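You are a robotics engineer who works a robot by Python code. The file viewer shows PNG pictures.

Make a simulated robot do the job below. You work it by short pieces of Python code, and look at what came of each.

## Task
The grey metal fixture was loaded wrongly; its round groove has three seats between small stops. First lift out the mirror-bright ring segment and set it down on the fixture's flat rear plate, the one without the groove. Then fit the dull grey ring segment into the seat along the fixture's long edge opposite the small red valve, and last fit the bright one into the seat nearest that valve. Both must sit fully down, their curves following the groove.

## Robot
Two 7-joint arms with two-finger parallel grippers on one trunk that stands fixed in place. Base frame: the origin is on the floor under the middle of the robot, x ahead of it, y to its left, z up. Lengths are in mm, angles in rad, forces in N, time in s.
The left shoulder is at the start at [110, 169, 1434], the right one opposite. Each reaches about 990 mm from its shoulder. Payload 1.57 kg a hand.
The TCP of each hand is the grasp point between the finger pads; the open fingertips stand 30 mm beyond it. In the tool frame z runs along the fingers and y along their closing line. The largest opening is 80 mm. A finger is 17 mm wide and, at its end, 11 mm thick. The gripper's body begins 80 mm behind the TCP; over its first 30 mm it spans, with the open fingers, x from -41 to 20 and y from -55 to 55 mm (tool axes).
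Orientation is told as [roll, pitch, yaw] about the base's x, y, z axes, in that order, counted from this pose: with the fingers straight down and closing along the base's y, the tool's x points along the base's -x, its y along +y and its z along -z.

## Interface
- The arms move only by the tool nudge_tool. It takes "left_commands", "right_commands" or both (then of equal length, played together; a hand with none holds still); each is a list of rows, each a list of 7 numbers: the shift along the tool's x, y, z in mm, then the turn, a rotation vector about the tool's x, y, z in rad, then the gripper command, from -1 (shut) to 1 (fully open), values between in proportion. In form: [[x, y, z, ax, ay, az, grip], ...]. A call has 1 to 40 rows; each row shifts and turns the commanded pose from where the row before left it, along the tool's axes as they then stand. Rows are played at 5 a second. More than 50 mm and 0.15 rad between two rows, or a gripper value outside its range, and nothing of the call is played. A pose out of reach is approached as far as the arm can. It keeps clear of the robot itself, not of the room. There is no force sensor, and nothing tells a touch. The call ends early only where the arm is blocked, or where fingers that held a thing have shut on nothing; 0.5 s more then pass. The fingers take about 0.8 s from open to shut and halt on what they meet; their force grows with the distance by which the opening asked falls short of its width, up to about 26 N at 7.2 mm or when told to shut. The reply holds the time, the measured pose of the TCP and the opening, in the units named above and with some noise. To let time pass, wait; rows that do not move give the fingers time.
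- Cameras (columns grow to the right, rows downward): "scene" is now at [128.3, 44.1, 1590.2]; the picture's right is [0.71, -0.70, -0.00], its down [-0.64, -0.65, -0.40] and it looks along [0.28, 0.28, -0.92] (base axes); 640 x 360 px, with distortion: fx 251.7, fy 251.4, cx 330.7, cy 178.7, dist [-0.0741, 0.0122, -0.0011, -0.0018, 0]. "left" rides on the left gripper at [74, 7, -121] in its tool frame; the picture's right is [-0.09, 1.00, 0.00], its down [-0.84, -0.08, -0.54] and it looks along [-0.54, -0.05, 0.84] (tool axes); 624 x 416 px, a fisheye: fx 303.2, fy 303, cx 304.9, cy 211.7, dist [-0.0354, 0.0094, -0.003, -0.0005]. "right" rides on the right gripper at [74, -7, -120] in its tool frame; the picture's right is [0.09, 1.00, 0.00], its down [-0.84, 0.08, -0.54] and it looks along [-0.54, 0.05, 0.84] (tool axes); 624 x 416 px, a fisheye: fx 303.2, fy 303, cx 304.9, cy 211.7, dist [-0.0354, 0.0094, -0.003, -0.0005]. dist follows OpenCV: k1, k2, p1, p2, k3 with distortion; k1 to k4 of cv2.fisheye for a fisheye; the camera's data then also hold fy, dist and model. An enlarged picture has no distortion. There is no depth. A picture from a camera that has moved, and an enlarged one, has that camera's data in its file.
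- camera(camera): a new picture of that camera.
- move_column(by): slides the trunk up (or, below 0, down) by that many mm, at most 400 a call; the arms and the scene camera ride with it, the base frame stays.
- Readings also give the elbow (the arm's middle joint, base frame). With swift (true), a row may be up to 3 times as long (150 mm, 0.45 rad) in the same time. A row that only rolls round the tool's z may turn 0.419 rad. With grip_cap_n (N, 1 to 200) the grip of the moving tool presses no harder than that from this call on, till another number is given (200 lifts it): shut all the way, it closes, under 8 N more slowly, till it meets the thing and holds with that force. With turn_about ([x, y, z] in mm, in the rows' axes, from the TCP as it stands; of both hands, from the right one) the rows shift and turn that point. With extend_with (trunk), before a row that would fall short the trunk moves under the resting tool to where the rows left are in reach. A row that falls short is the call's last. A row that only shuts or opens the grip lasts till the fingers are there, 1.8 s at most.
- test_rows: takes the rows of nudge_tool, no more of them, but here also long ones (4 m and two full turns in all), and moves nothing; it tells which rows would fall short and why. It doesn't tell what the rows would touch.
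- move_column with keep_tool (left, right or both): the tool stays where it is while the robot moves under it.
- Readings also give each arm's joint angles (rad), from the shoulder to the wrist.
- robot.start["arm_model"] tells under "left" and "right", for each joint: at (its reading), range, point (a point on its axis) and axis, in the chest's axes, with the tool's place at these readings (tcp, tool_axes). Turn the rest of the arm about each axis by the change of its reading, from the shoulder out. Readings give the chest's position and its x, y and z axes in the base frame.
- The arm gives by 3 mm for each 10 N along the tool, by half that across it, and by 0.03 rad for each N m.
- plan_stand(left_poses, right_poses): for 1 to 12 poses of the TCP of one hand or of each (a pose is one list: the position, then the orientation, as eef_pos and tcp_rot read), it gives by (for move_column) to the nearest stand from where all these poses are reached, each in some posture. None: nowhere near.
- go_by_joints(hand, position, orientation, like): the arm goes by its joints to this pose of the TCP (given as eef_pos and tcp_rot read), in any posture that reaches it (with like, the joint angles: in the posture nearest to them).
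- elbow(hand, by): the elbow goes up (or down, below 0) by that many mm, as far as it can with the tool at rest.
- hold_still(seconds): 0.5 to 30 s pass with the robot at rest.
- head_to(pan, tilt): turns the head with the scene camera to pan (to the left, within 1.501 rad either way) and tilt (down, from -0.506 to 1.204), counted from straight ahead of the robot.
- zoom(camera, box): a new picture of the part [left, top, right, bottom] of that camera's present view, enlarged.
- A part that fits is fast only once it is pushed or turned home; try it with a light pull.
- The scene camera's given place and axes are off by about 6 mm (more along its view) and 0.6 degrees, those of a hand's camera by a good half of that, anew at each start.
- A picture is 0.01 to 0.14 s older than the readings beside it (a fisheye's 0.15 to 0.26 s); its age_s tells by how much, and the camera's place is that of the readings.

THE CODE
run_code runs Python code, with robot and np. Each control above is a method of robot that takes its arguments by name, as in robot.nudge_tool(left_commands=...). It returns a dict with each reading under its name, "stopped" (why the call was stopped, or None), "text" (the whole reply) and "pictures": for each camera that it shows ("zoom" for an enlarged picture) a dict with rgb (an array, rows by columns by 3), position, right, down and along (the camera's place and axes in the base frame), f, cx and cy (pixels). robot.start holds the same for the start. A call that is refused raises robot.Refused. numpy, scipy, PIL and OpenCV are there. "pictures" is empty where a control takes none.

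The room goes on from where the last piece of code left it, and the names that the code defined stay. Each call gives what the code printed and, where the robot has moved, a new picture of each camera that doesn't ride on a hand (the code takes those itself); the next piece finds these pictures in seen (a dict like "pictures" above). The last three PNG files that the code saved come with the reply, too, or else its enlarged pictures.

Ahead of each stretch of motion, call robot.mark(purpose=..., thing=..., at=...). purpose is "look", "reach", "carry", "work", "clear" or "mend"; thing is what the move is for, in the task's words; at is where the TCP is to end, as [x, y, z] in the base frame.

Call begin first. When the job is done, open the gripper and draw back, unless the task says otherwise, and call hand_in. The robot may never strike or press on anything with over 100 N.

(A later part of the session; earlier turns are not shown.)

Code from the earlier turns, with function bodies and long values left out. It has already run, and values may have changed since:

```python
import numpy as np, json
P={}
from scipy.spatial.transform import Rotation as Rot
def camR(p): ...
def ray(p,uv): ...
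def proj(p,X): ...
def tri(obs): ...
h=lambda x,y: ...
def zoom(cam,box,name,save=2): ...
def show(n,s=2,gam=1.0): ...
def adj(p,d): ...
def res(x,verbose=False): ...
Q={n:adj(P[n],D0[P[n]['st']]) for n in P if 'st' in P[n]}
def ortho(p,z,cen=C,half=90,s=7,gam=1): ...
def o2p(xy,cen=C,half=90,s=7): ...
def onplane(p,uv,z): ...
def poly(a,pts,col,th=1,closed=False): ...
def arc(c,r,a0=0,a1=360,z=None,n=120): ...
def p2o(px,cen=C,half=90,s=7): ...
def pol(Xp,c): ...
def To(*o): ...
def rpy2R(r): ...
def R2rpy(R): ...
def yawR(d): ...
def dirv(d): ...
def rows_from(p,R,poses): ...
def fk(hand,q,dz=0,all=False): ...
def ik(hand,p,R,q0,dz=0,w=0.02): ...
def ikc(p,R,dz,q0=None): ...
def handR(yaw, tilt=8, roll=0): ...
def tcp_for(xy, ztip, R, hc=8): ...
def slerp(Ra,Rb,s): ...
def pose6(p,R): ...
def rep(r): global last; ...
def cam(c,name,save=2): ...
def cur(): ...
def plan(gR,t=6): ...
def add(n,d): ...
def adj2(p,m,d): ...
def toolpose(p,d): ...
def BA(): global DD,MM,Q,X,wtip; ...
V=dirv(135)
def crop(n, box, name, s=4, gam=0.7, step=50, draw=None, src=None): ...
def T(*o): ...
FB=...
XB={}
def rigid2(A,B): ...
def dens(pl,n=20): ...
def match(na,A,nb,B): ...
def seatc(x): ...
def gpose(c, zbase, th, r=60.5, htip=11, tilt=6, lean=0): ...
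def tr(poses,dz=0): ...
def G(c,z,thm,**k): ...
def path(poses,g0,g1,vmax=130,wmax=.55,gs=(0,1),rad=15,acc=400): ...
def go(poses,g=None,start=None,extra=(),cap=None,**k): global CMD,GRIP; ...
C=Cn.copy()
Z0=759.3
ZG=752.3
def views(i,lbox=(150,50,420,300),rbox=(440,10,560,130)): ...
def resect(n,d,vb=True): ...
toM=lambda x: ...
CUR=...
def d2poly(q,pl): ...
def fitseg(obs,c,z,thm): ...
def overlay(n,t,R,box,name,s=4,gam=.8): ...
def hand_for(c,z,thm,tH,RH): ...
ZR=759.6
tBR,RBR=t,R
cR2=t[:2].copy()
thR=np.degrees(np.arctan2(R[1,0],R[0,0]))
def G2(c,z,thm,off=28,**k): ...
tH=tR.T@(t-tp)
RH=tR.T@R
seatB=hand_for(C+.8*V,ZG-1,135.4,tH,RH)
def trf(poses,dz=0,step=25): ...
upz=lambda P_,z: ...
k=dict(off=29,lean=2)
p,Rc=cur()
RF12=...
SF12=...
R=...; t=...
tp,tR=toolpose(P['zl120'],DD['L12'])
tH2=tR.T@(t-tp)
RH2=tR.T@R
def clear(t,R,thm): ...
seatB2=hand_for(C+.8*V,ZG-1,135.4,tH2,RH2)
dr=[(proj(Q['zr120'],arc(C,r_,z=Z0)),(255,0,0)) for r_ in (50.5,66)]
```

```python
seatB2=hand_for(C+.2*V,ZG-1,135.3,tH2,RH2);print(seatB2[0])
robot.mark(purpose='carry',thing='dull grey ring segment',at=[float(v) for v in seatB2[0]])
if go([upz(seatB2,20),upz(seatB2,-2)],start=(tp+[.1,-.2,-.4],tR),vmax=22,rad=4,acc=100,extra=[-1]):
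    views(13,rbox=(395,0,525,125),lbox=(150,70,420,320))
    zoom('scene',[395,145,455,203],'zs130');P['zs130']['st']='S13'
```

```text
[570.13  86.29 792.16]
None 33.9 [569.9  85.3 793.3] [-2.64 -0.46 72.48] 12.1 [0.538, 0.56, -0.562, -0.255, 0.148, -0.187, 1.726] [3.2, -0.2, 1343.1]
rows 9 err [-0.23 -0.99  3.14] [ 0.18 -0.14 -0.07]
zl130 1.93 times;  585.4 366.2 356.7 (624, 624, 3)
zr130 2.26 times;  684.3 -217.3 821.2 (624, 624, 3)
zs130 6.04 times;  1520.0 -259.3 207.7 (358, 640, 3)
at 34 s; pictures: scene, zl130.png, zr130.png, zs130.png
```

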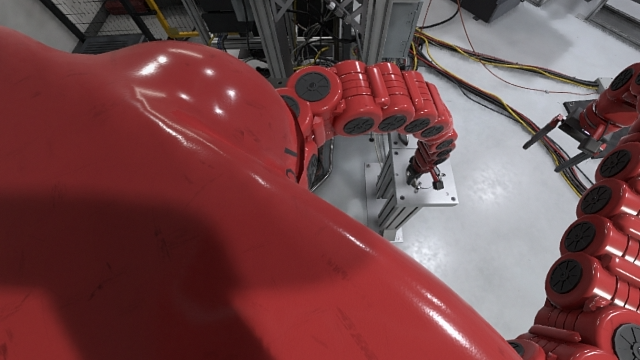

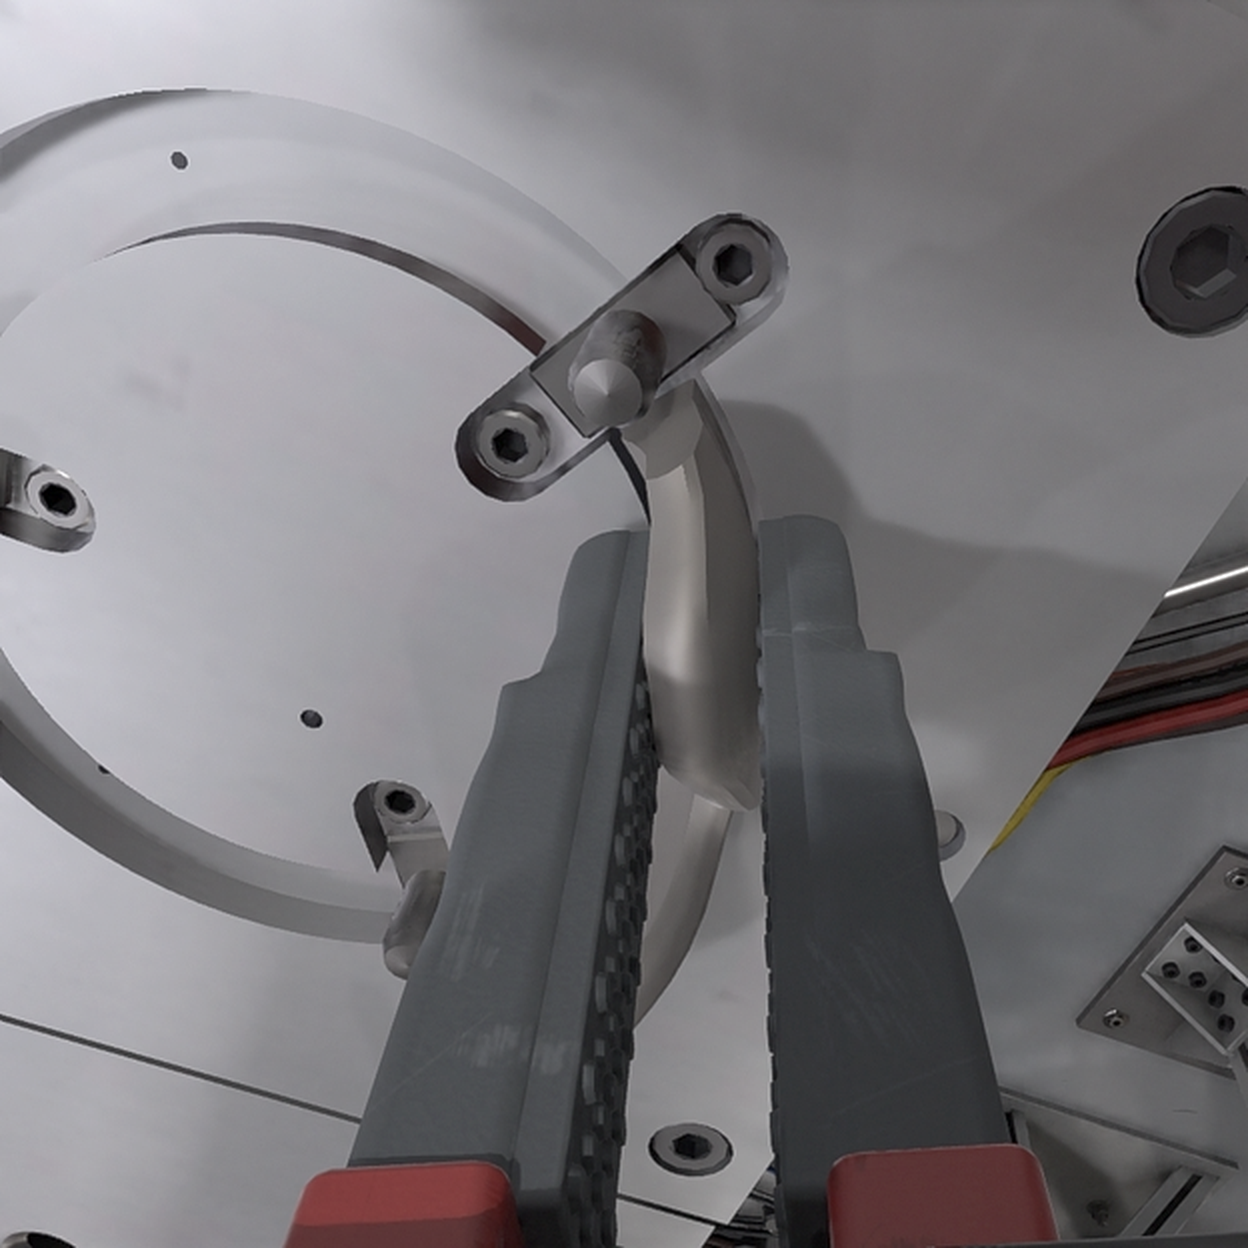

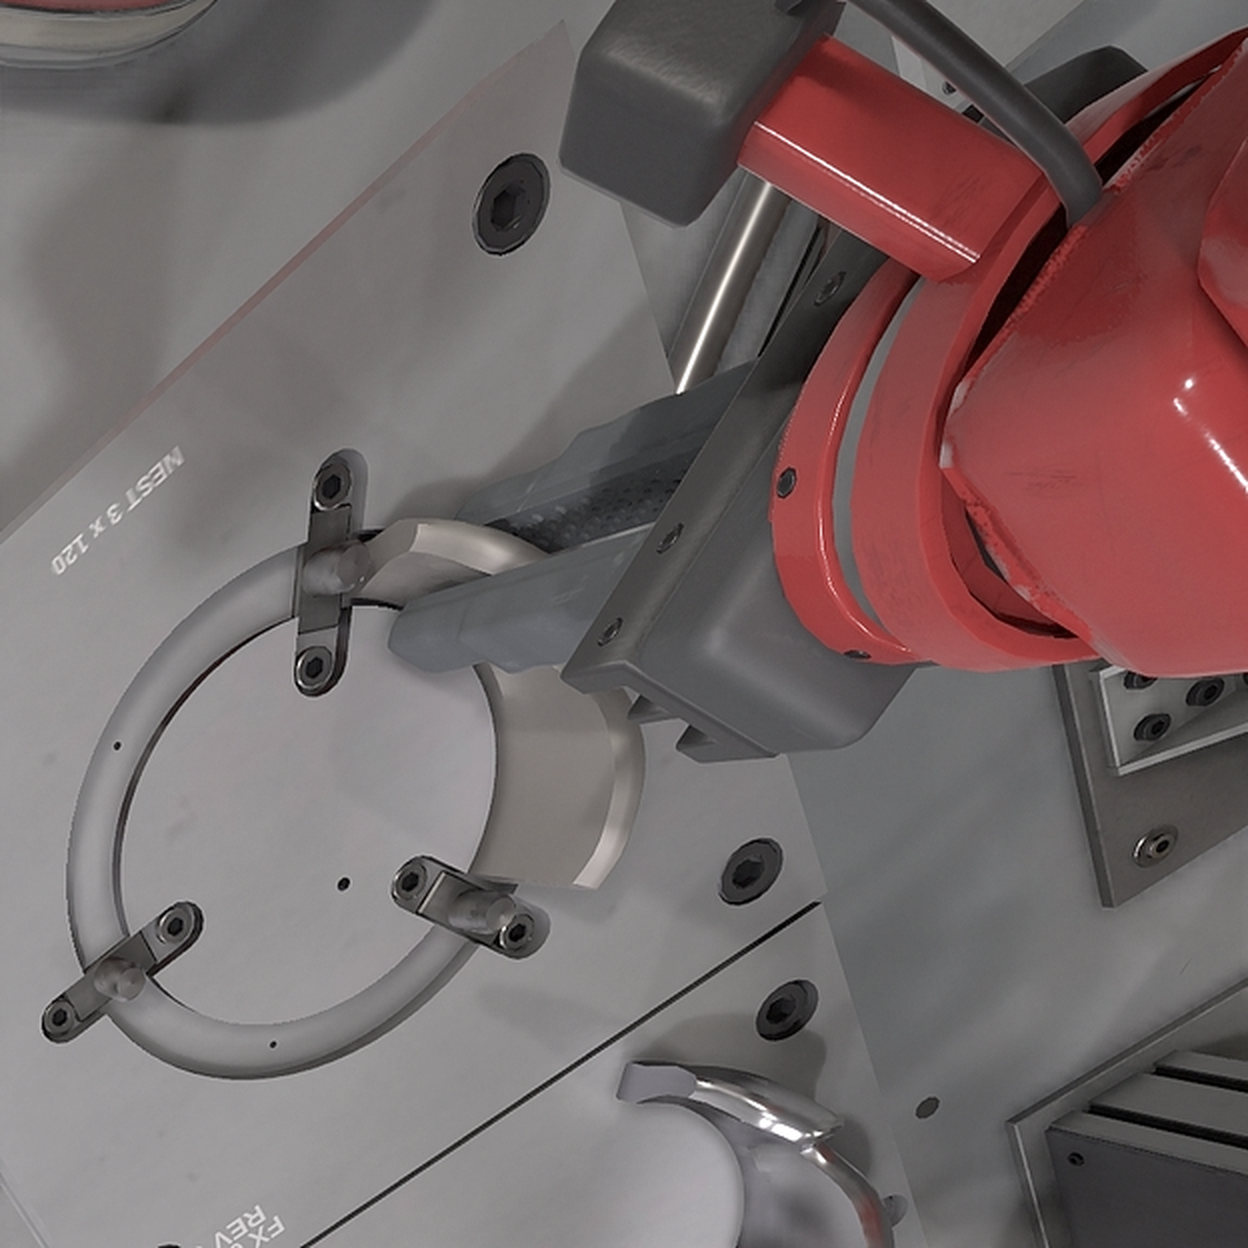

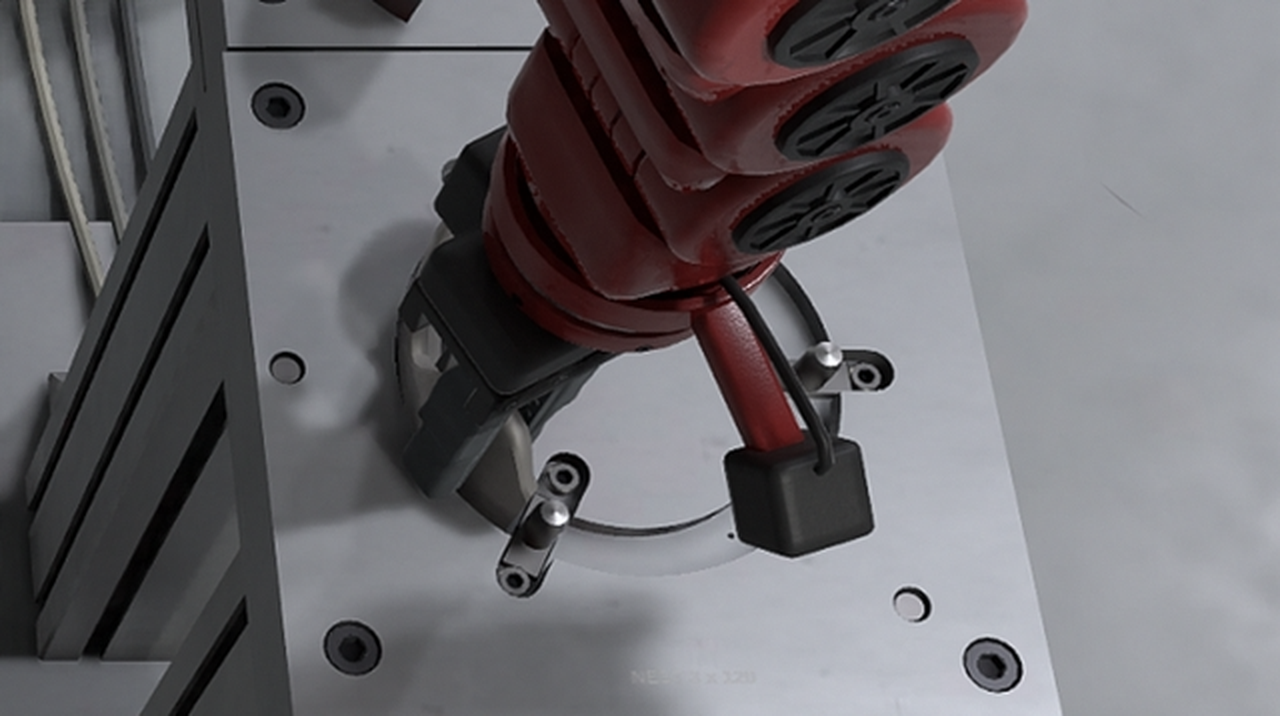

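```python
resect('zl130',dict(s2o=(734,264),pin2=(607,392),s1i=(58,500),s2i=(511,445),s3i=(402,802),g1=(179,160),cen=(311.5,718.5),A=(1206,261),C=(691,1149)))
RF13=dict(A=(509,204),s2o=(331,486),pin2=(352,561),s2i=(316,667),g1=(117.5,745.5),g2=(273,1044.5),s1i=(177,926),s1o=(59,1019),cen=(344,884),s3i=(410,881),s3o=(518,933),C=(750,871),E=(786,1011))
resect('zr130',RF13)
t,R=fitseg([('zl130','nbo',694,380),('zl130','nti',648,478),('zl130','ic',680,861),('zr130','fti',574,885),('zr130','nti',409,553),('zr130','ic',613,770),('zr130','ic',470,567)],C,ZG-1,135)
tp,tR=toolpose(P['zl130'],DD['L13']);print(tp,np.degrees(R2rpy(tR)),'by hand:',tp+tR@tH2-np.r_[C,ZG-1])
clear(t,R,135)
print('original bright in this view',{k:(proj(Q['zr130'],v)*2+.5).round(1) for k,v in XB.items()},proj(Q['zl130'],XB['nti'])*2+.5)
print('original bright fit');fitseg([(n,k,u,v) for k in FB for n,u,v in FB[k]],C,ZG-1,135)
zoom('right',[455,75,535,175],'zr131',0);P['zr131']['st']='R13';Q['zr131']=adj2(P['zr131'],MM['R'],DD['R13'])
overlay('zr131',tBR,RBR,(0,0,1248,1248),'c1',2)
overlay('zr130',t,R,(280,450,700,980),'c2')
```

```text
zl130 resect [-0.11  0.48  0.94] [-0.07  0.04 -0.13] max px 0.96
zr130 resect [0.31 0.12 0.39] [0.02 0.05 0.  ] max px 1.61
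res [ 0.   0.1  0.1  0.3 -0.6 -0.  -1.1 -0.2 -0.8  0.3 -0.9]
rot about radial,tangent,z [-0.56  0.12  0.36]
 base -52 r,th [58.29  0.84] h 0.83
 base 0 r,th [58.37  0.04] h 0.34
 base 52 r,th [57.79 -0.52] h -0.06
[569.6   86.66 792.48] [-2.78 -0.27 72.39] by hand: [-0.56  0.32  0.55]
ib [52.7 52.5 53.  53.3 53.4 53.5 53.5 53.6 53.8 54.5 54.8 54.8] ends [ 51.5 -52.2]
ob [62.7 62.6 62.7 63.2 63.3 63.3 63.3 63.  62.7 62.8] ends [ 51.8 -52.4]
original bright in this view {'fti': array([565.7, 888.9]), 'vi': array([544. , 660.3]), 'nti': array([409., 554.])} [641.46 482.53]
original bright fit
res [-0.2 -0.9 -0.1 -0.4  0.2  0.  -0.3  1.1 -0.5 -0.4 -0.1  0.8  0.1  0.  -0.   1.2 -0.6  0.3  1.8 -0.4 -0.6  2.   0.3 -0.2 -0.1 -0.5 -2.8  3.   0.2 -1.4]
rot about radial,tangent,z [ 1.28 -1.05  0.06]
 base -52 r,th [57.28  0.86] h -0.57
 base 0 r,th [57.99  0.71] h 0.85
 base 52 r,th [58.31  0.08] h 1.46
zr131 3.77 times;  1143.0 -627.2 760.2 (624, 624, 3)
at 34 s; pictures: c1.png, c2.png
```

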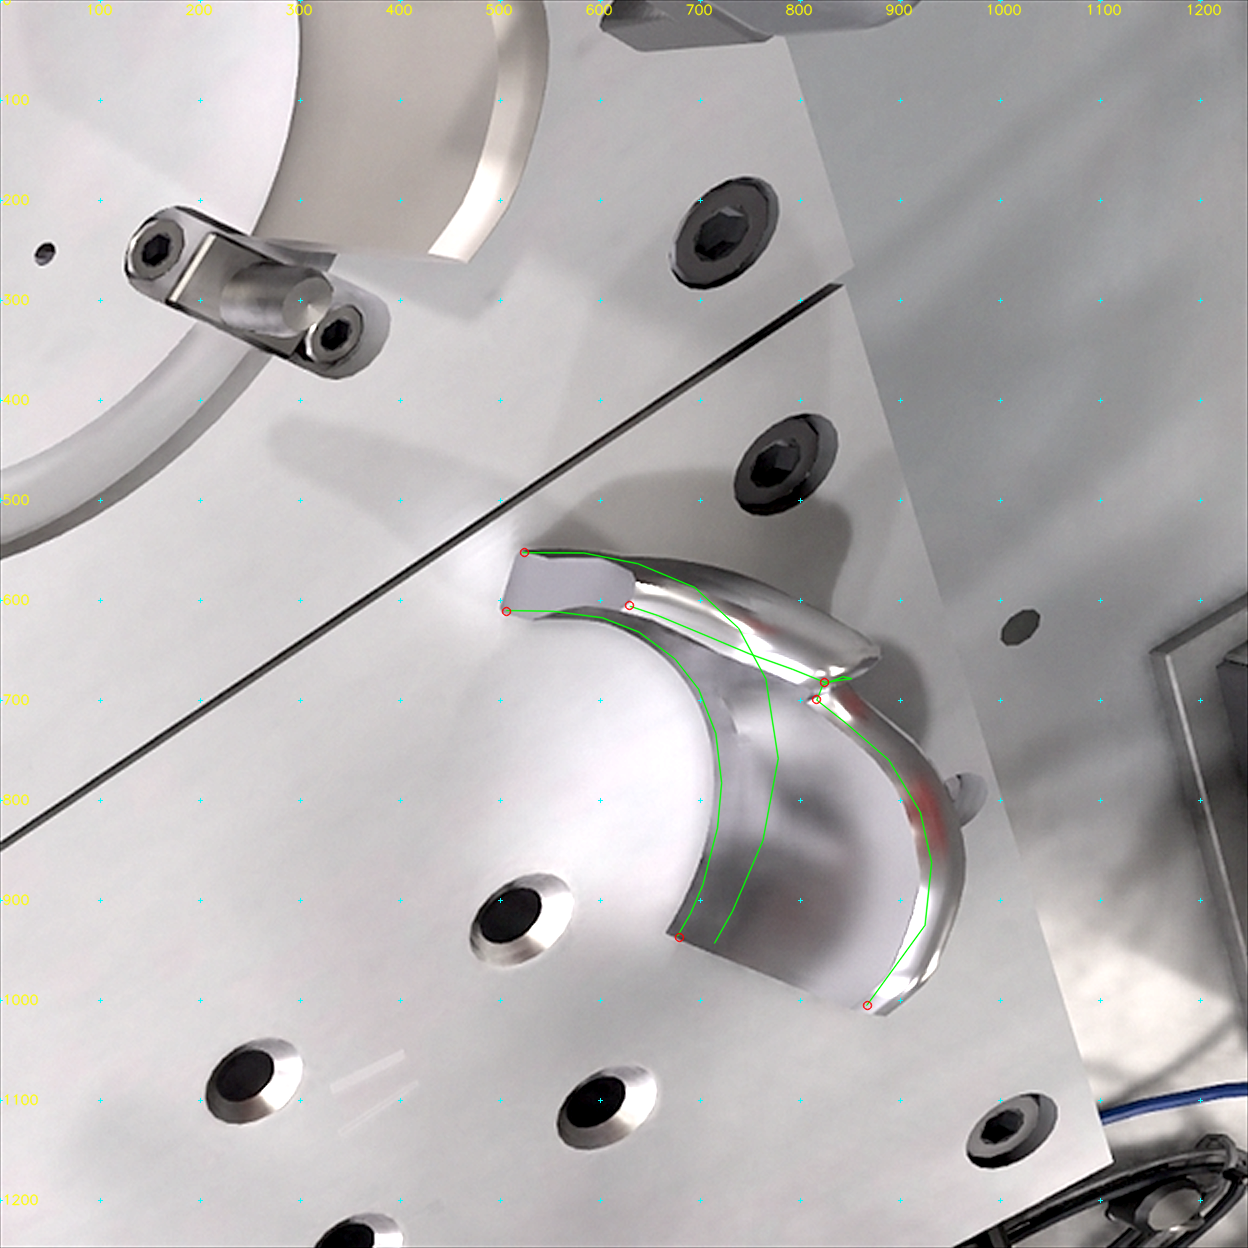

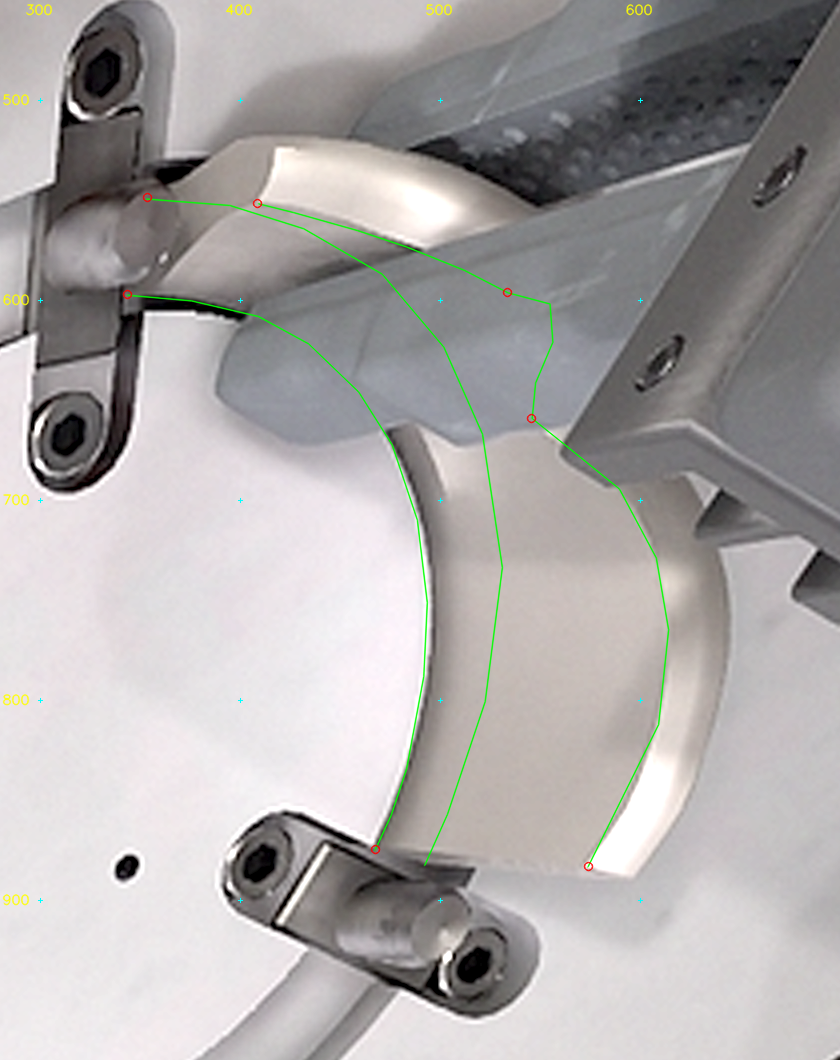

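```python
tDs,RDs=t,R
k=dict(off=29,lean=2,r=58,htip=10.3)
gR2=G2(cR2,ZR,thR,**k)
robot.mark(purpose='clear',thing='dull grey ring segment',at=[float(v) for v in tp+[0,0,50]])
rep(robot.nudge_tool(left_commands=[[0,0,0,0,0,0,-.2]]));GRIP=-.2
s=(tp-[0,0,1.8],tR);a=G2(cR2,ZR+56,thR,**k)
w1=(tp+[2,1,52],tR);w2=(w1[0]*.6+a[0]*.4+[0,0,8],slerp(tR,a[1],.4))
robot.mark(purpose='reach',thing='mirror-bright ring segment',at=[float(v) for v in gR2[0]])
if go([w1,w2,a],g=-.1,start=s,vmax=110,rad=10,acc=300,extra=[-.1]):
    views(14,rbox=(400,0,535,165),lbox=(150,20,420,270))
    zoom('scene',[385,110,455,203],'zs140');P['zs140']['st']='S14'
```

```text
None 34.7 [572.2  86.1 791.9] [-3.04 -0.4  72.42] 30.2 [0.527, 0.559, -0.553, -0.255, 0.136, -0.185, 1.73] [4.6, -1.0, 1343.9]
None 38.0 [680.5 216.1 852.3] [-1.95  0.   77.69] 34.6 [0.539, 0.499, -0.305, -0.089, -0.044, -0.372, 1.445] [4.3, 0.4, 1343.0]
rows 14 err [-0.98  0.39 -3.58] [0.01 0.05 0.07]
zl140 1.76 times;  534.3 367.2 481.4 (624, 624, 3)
zr140 1.93 times;  584.4 -174.2 718.1 (624, 624, 3)
zs140 3.76 times;  946.2 -22.6 264.6 (358, 640, 3)
at 38 s; pictures: scene, zl140.png, zr140.png, zs140.png
```

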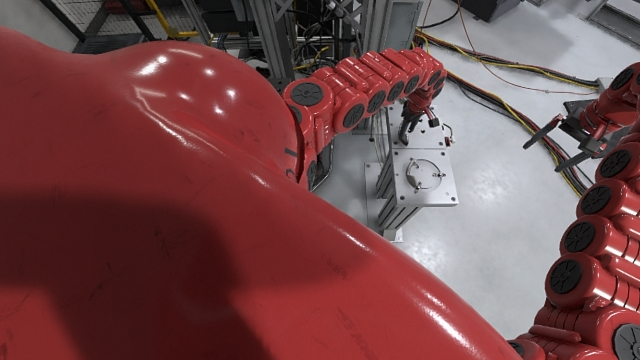

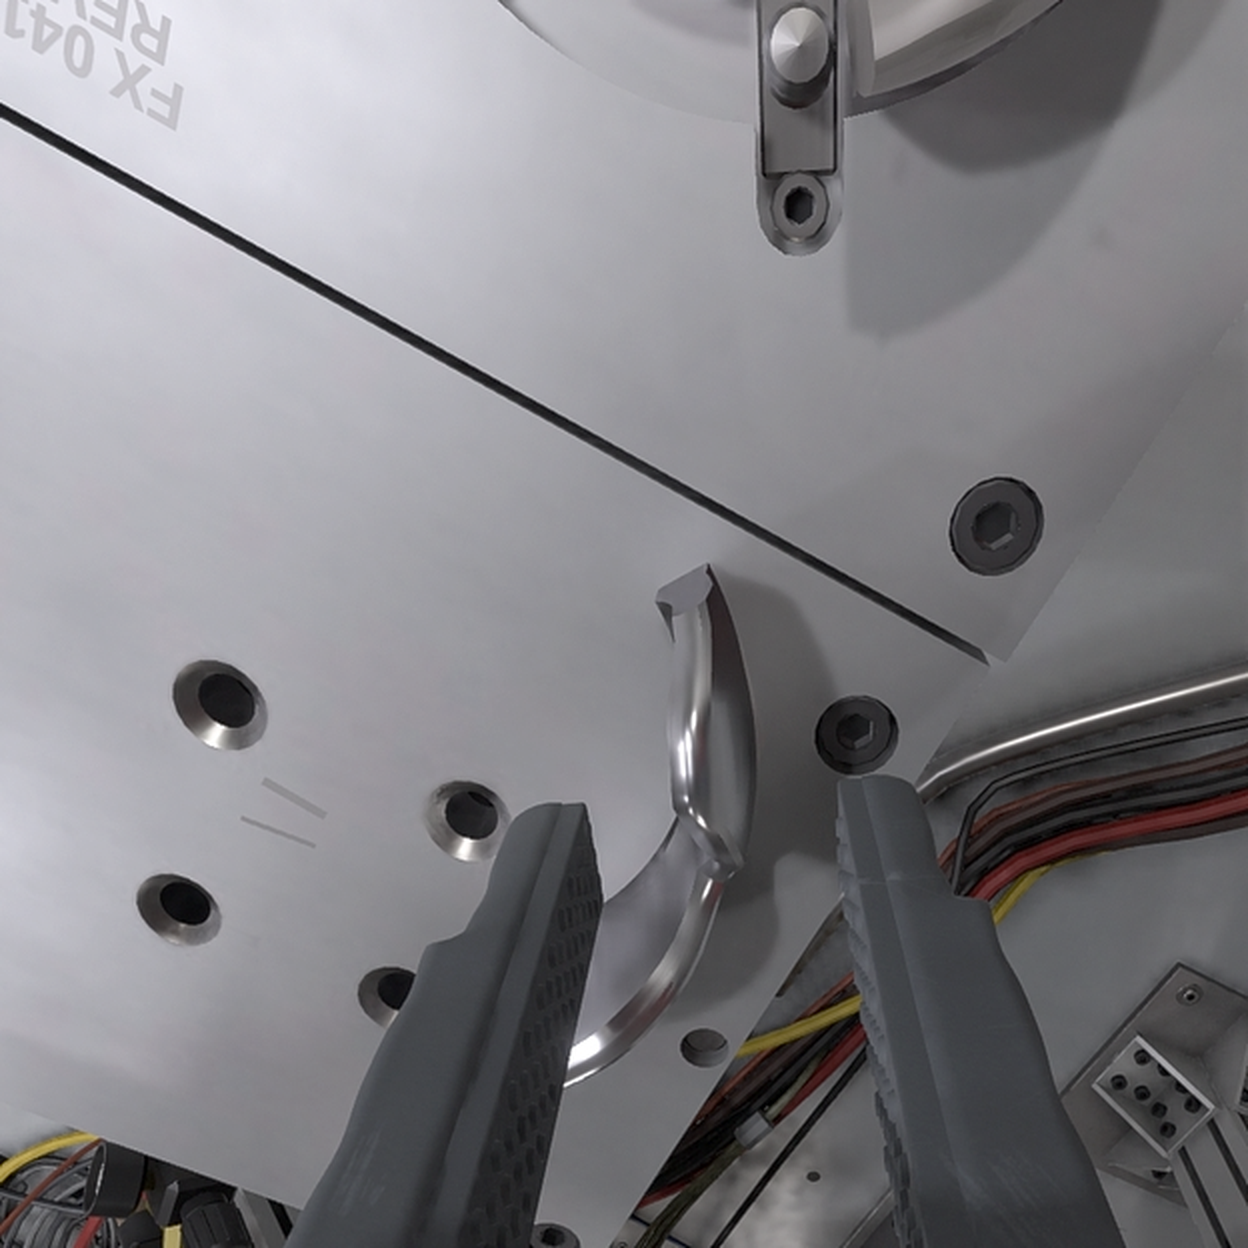

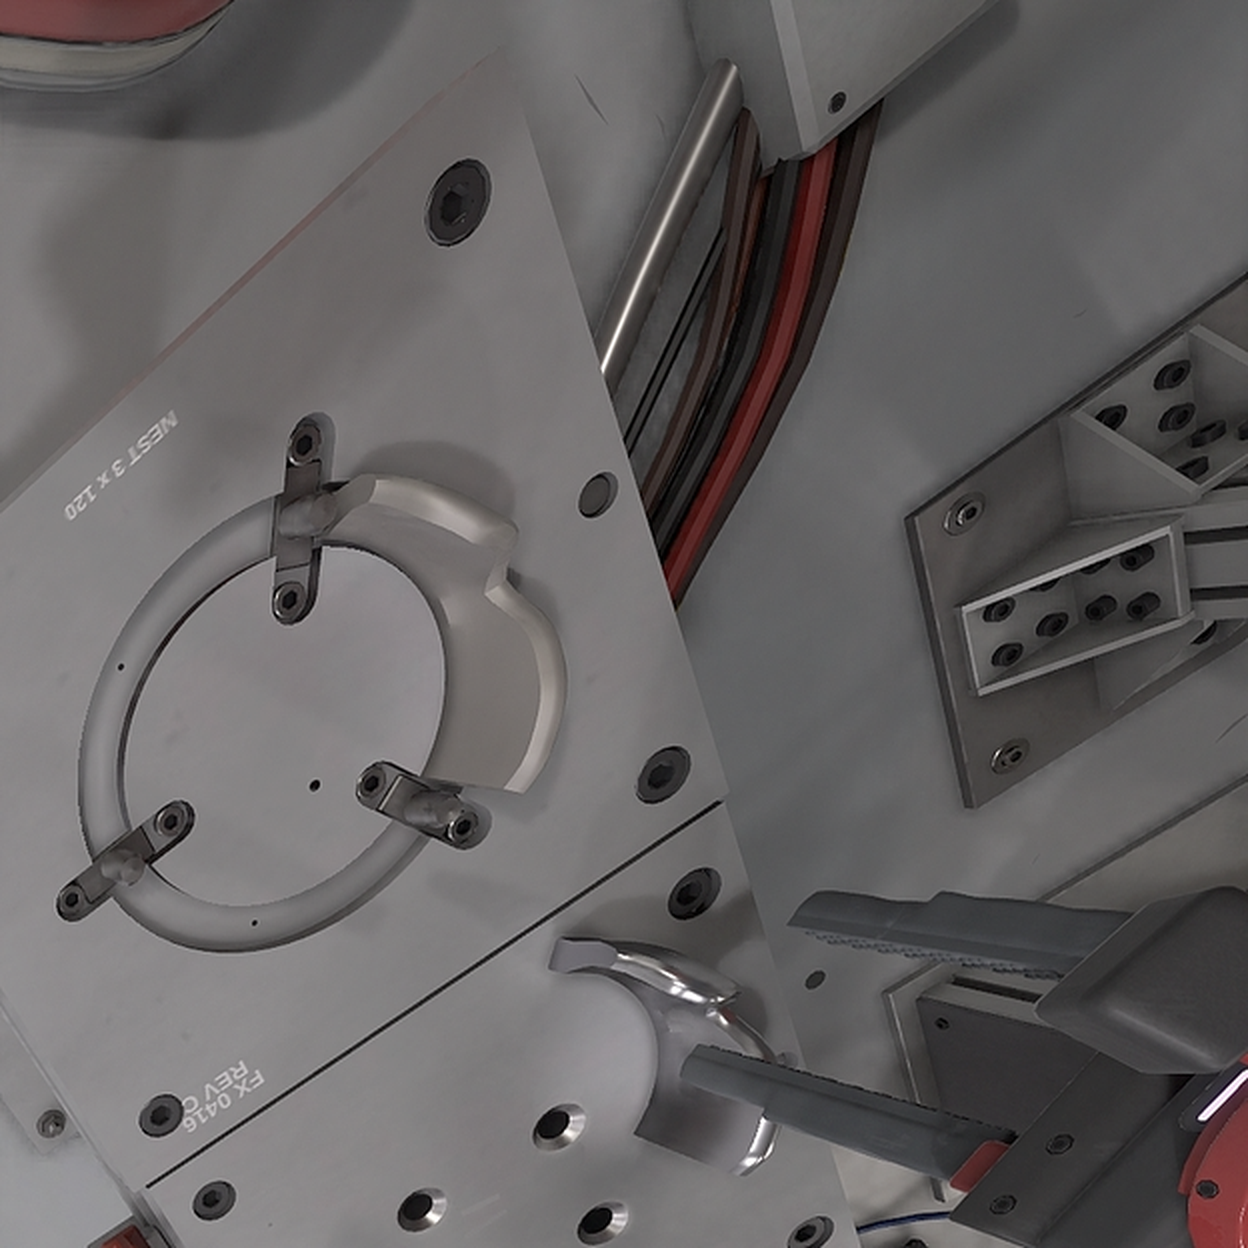

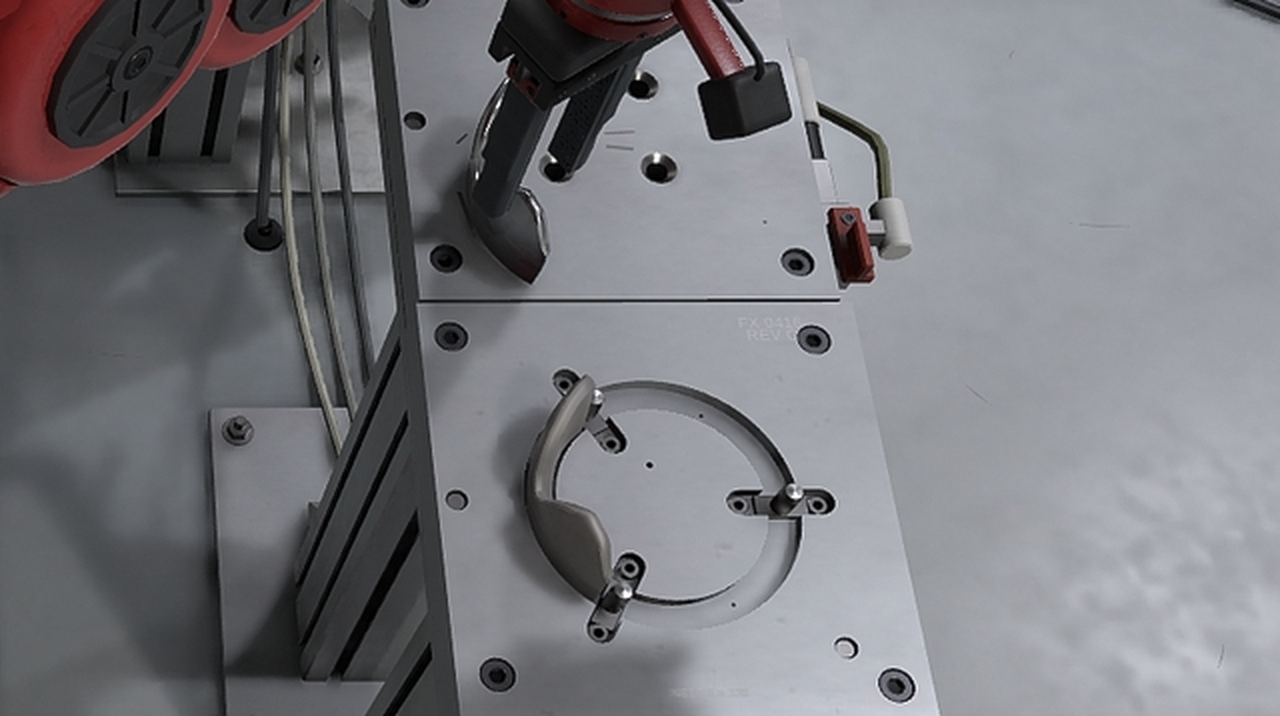

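```python
resect('zl140',dict(pin3=(799,44),s3o=(799,206),C=(995,525),E=(855,733),h2=(220,705),h4=(179,909),h1=(467,821)))
RF14=dict(A=(456,203),s2o=(304,443),pin2=(322,508),s2i=(291,600),g1=(121,666.5),g2=(255,923),s1i=(172,821),s1o=(71,901),cen=(315,785),s3i=(372,783),s3o=(464,827),C=(663,774),E=(693,894),D=(160,1115),G=(213,1199),h1=(560,1127),h2=(422,1209))
resect('zr140',RF14)
t,R=fitseg([('zl140','nbo',708,564),('zl140','nti',672,618),('zl140','vi',705,872),('zl140','ic',660,975),('zl140','ib',640,872),('zr140','nbi',549,968),('zr140','nbo',559,937),('zr140','fbi',635,1134),('zr140','vi',706,1016)],cR2,ZR-1,thR)
tp,tR=toolpose(P['zl140'],DD['L14']);print(tp,np.degrees(R2rpy(tR)))
cR3=t[:2].copy();thR3=np.degrees(np.arctan2(R[1,0],R[0,0]));print(t,thR3)
gR3=G2(cR3,ZR,thR3,**k);print(gR3[0],gR2[0],hand_for(cR3,ZR-1,thR3,tH2,RH2)[0])
for dz in [0,-20,-35]:
    print(dz,trf([gR3,upz(gR3,60),G2(C,ZG+55,15,**k),G2(C,ZG-3,15,off=29,lean=3),G2(C,ZG+110,15,**k)],dz,step=15))
```

```text
zl140 resect [-0.89  0.76 -0.8 ] [0.04 0.2  0.05] max px 0.66
zr140 resect [-0.35  0.21  0.29] [ 0.05  0.13 -0.02] max px 1.45
res [-0.4 -0.1  1.1  0.7 -1.9 -1.2 -2.5  0.5  0.2 -0.1 -0.1  0.5  0.7 -0.4  0.5 -1.3]
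rot about radial,tangent,z [ 0.6  -1.01  0.39]
 base -52 r,th [57.5   0.56] h 0.03
 base 0 r,th [57.63  0.49] h 0.89
 base 52 r,th [57.65  0.35] h 0.98
[679.79 217.14 852.79] [-1.93  0.02 77.77]
[738.71 203.12 758.48] 139.01155097627745
[681.22 215.33 799.88] [681.48 215.71 799.88] [681.3  215.08 799.46]
0 ([4, 8, 16, 20, 28], "left hand would fall short: row 20 (row 20: the arm can't take that pose from this posture; short by 16.0 mm and 0.0 rad; another posture of the arm reaches the last pose; with extend_with the robot looks for a")
-20 ([3, 7, 15, 19, 27], 'every row is in reach')
-35 ([2, 6, 14, 18, 26], 'every row is in reach')
at 38 s; pictures: scene
```

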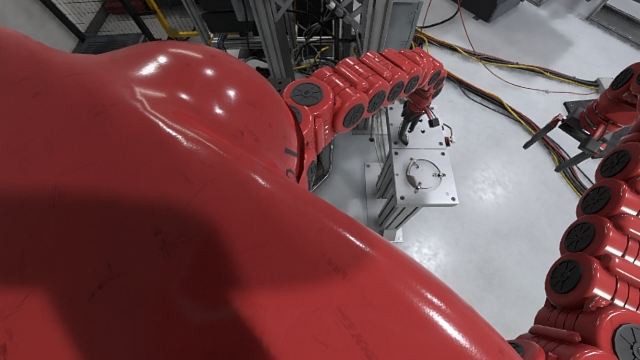

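```python
robot.mark(purpose='reach',thing='mirror-bright ring segment',at=[float(v) for v in gR3[0]])
z0=last['chest position'][2]
rep(robot.move_column(by=-35))
s=(.7*(tp-[0,0,35])+.3*(cur()[0]+[-.5,.7,.3]),tR)
if go([gR3],g=-.4,start=s,vmax=35,acc=200,extra=[-.4]):
    views(15,rbox=(460,80,560,200),lbox=(150,70,420,320))
```

```text
None 39.2 [682.1 216.3 817.6] [-2.12  0.   77.69] 34.6 [0.543, 0.499, -0.309, -0.087, -0.042, -0.374, 1.447] [4.0, 0.3, 1306.8]
None 41.1 [681.3 214.2 799. ] [-2.06  0.29 78.21] 22.9 [0.496, 0.469, -0.272, -0.061, -0.084, -0.384, 1.436] [4.2, 0.3, 1306.8]
rows 5 err [ 0.08 -1.13 -0.88] [-0.29 -0.    0.2 ]
zl150 1.93 times;  585.4 366.2 356.7 (624, 624, 3)
zr150 2.78 times;  842.4 -478.5 614.6 (624, 624, 3)
at 41 s; pictures: scene, zl150.png, zr150.png
```

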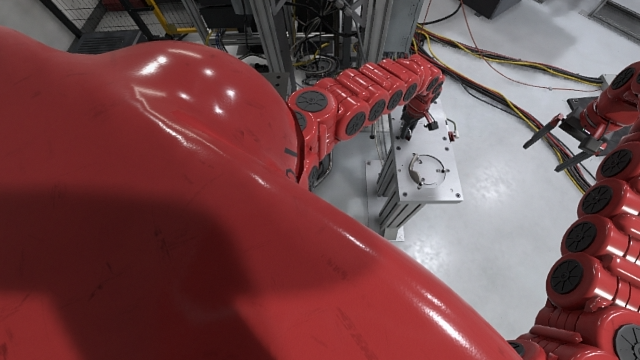

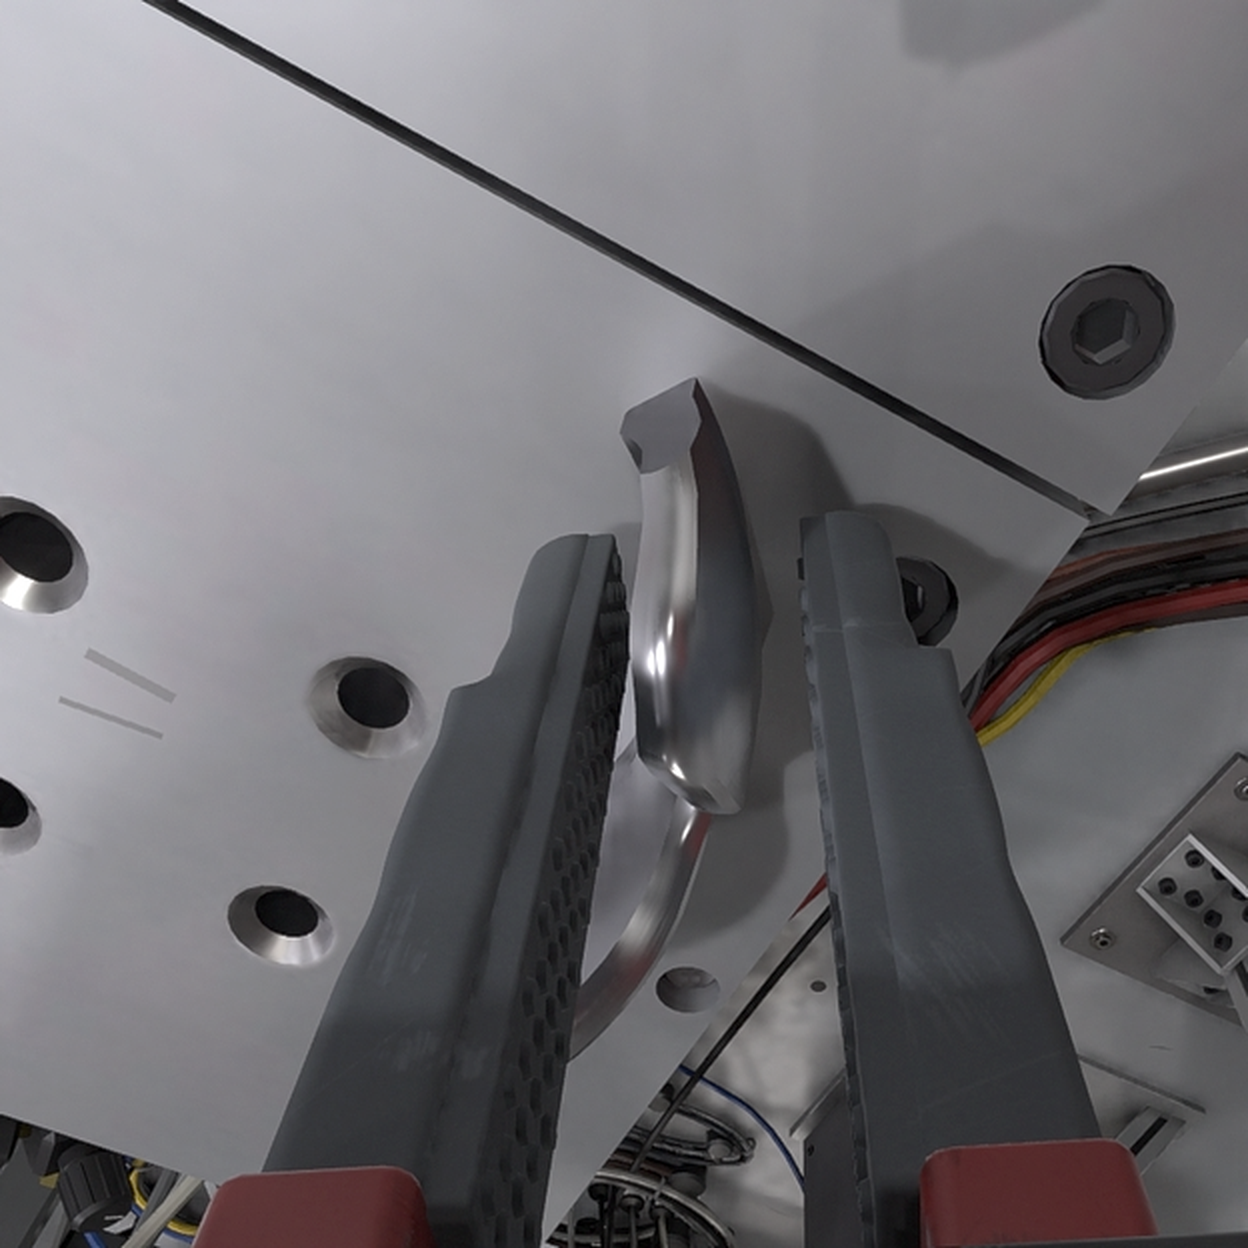

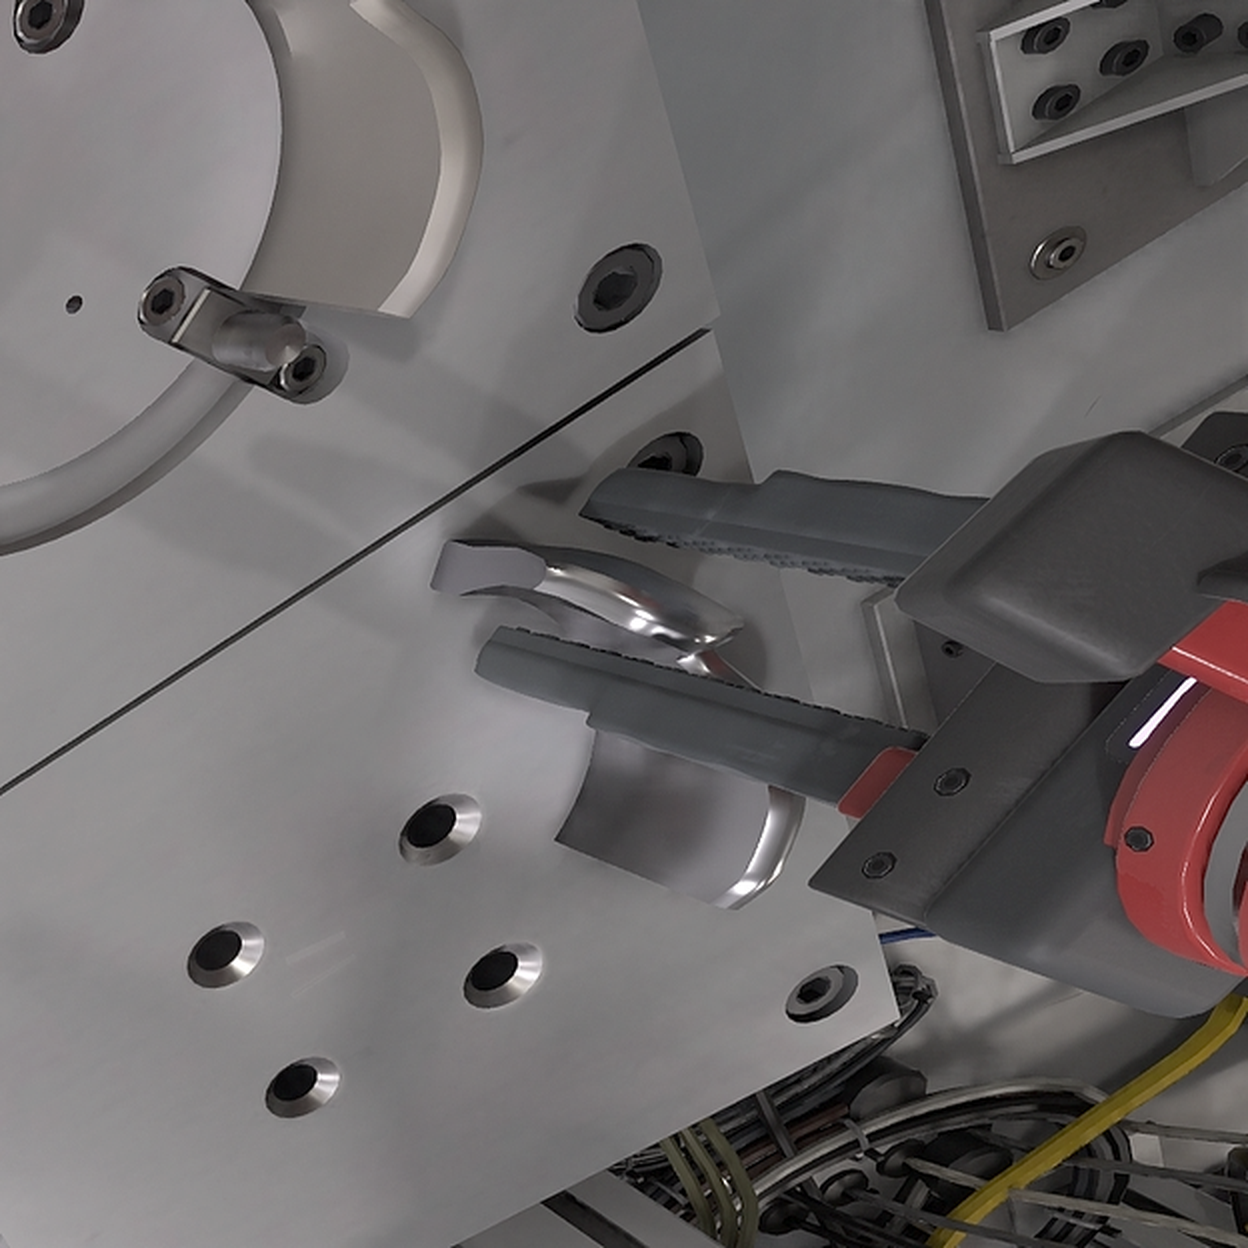

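```python
rep(robot.nudge_tool(left_commands=[[0,0,0,0,0,0,-1]]));GRIP=-1
seatF=hand_for(C+.2*dirv(15),ZG-1,15.3,tH2,RH2)
if 9<last['left_opening']<16:
    robot.mark(purpose='carry',thing='mirror-bright ring segment',at=[float(v) for v in seatF[0]])
    go([(gR3[0]+[0,-4,32],gR3[1])],start=gR3,vmax=50,acc=200,extra=[-1])
    views(16,rbox=(460,80,560,200),lbox=(150,70,420,320))
```

```text
None 41.8 [680.7 214.5 799. ] [-1.78  0.29 78.09] 11.9 [0.492, 0.466, -0.269, -0.058, -0.086, -0.387, 1.435] [4.3, 0.2, 1306.8]
None 43.2 [682.9 209.6 829.9] [-1.78  0.23 78.15] 11.8 [0.55, 0.513, -0.325, -0.094, -0.01, -0.379, 1.466] [5.9, 0.5, 1306.4]
rows 6 err [ 1.68 -1.73 -1.98] [-0.18  0.27  0.14]
zl160 1.93 times;  585.4 366.2 356.7 (624, 624, 3)
zr160 2.78 times;  842.4 -478.5 614.6 (624, 624, 3)
at 43 s; pictures: scene, zl160.png, zr160.png
```

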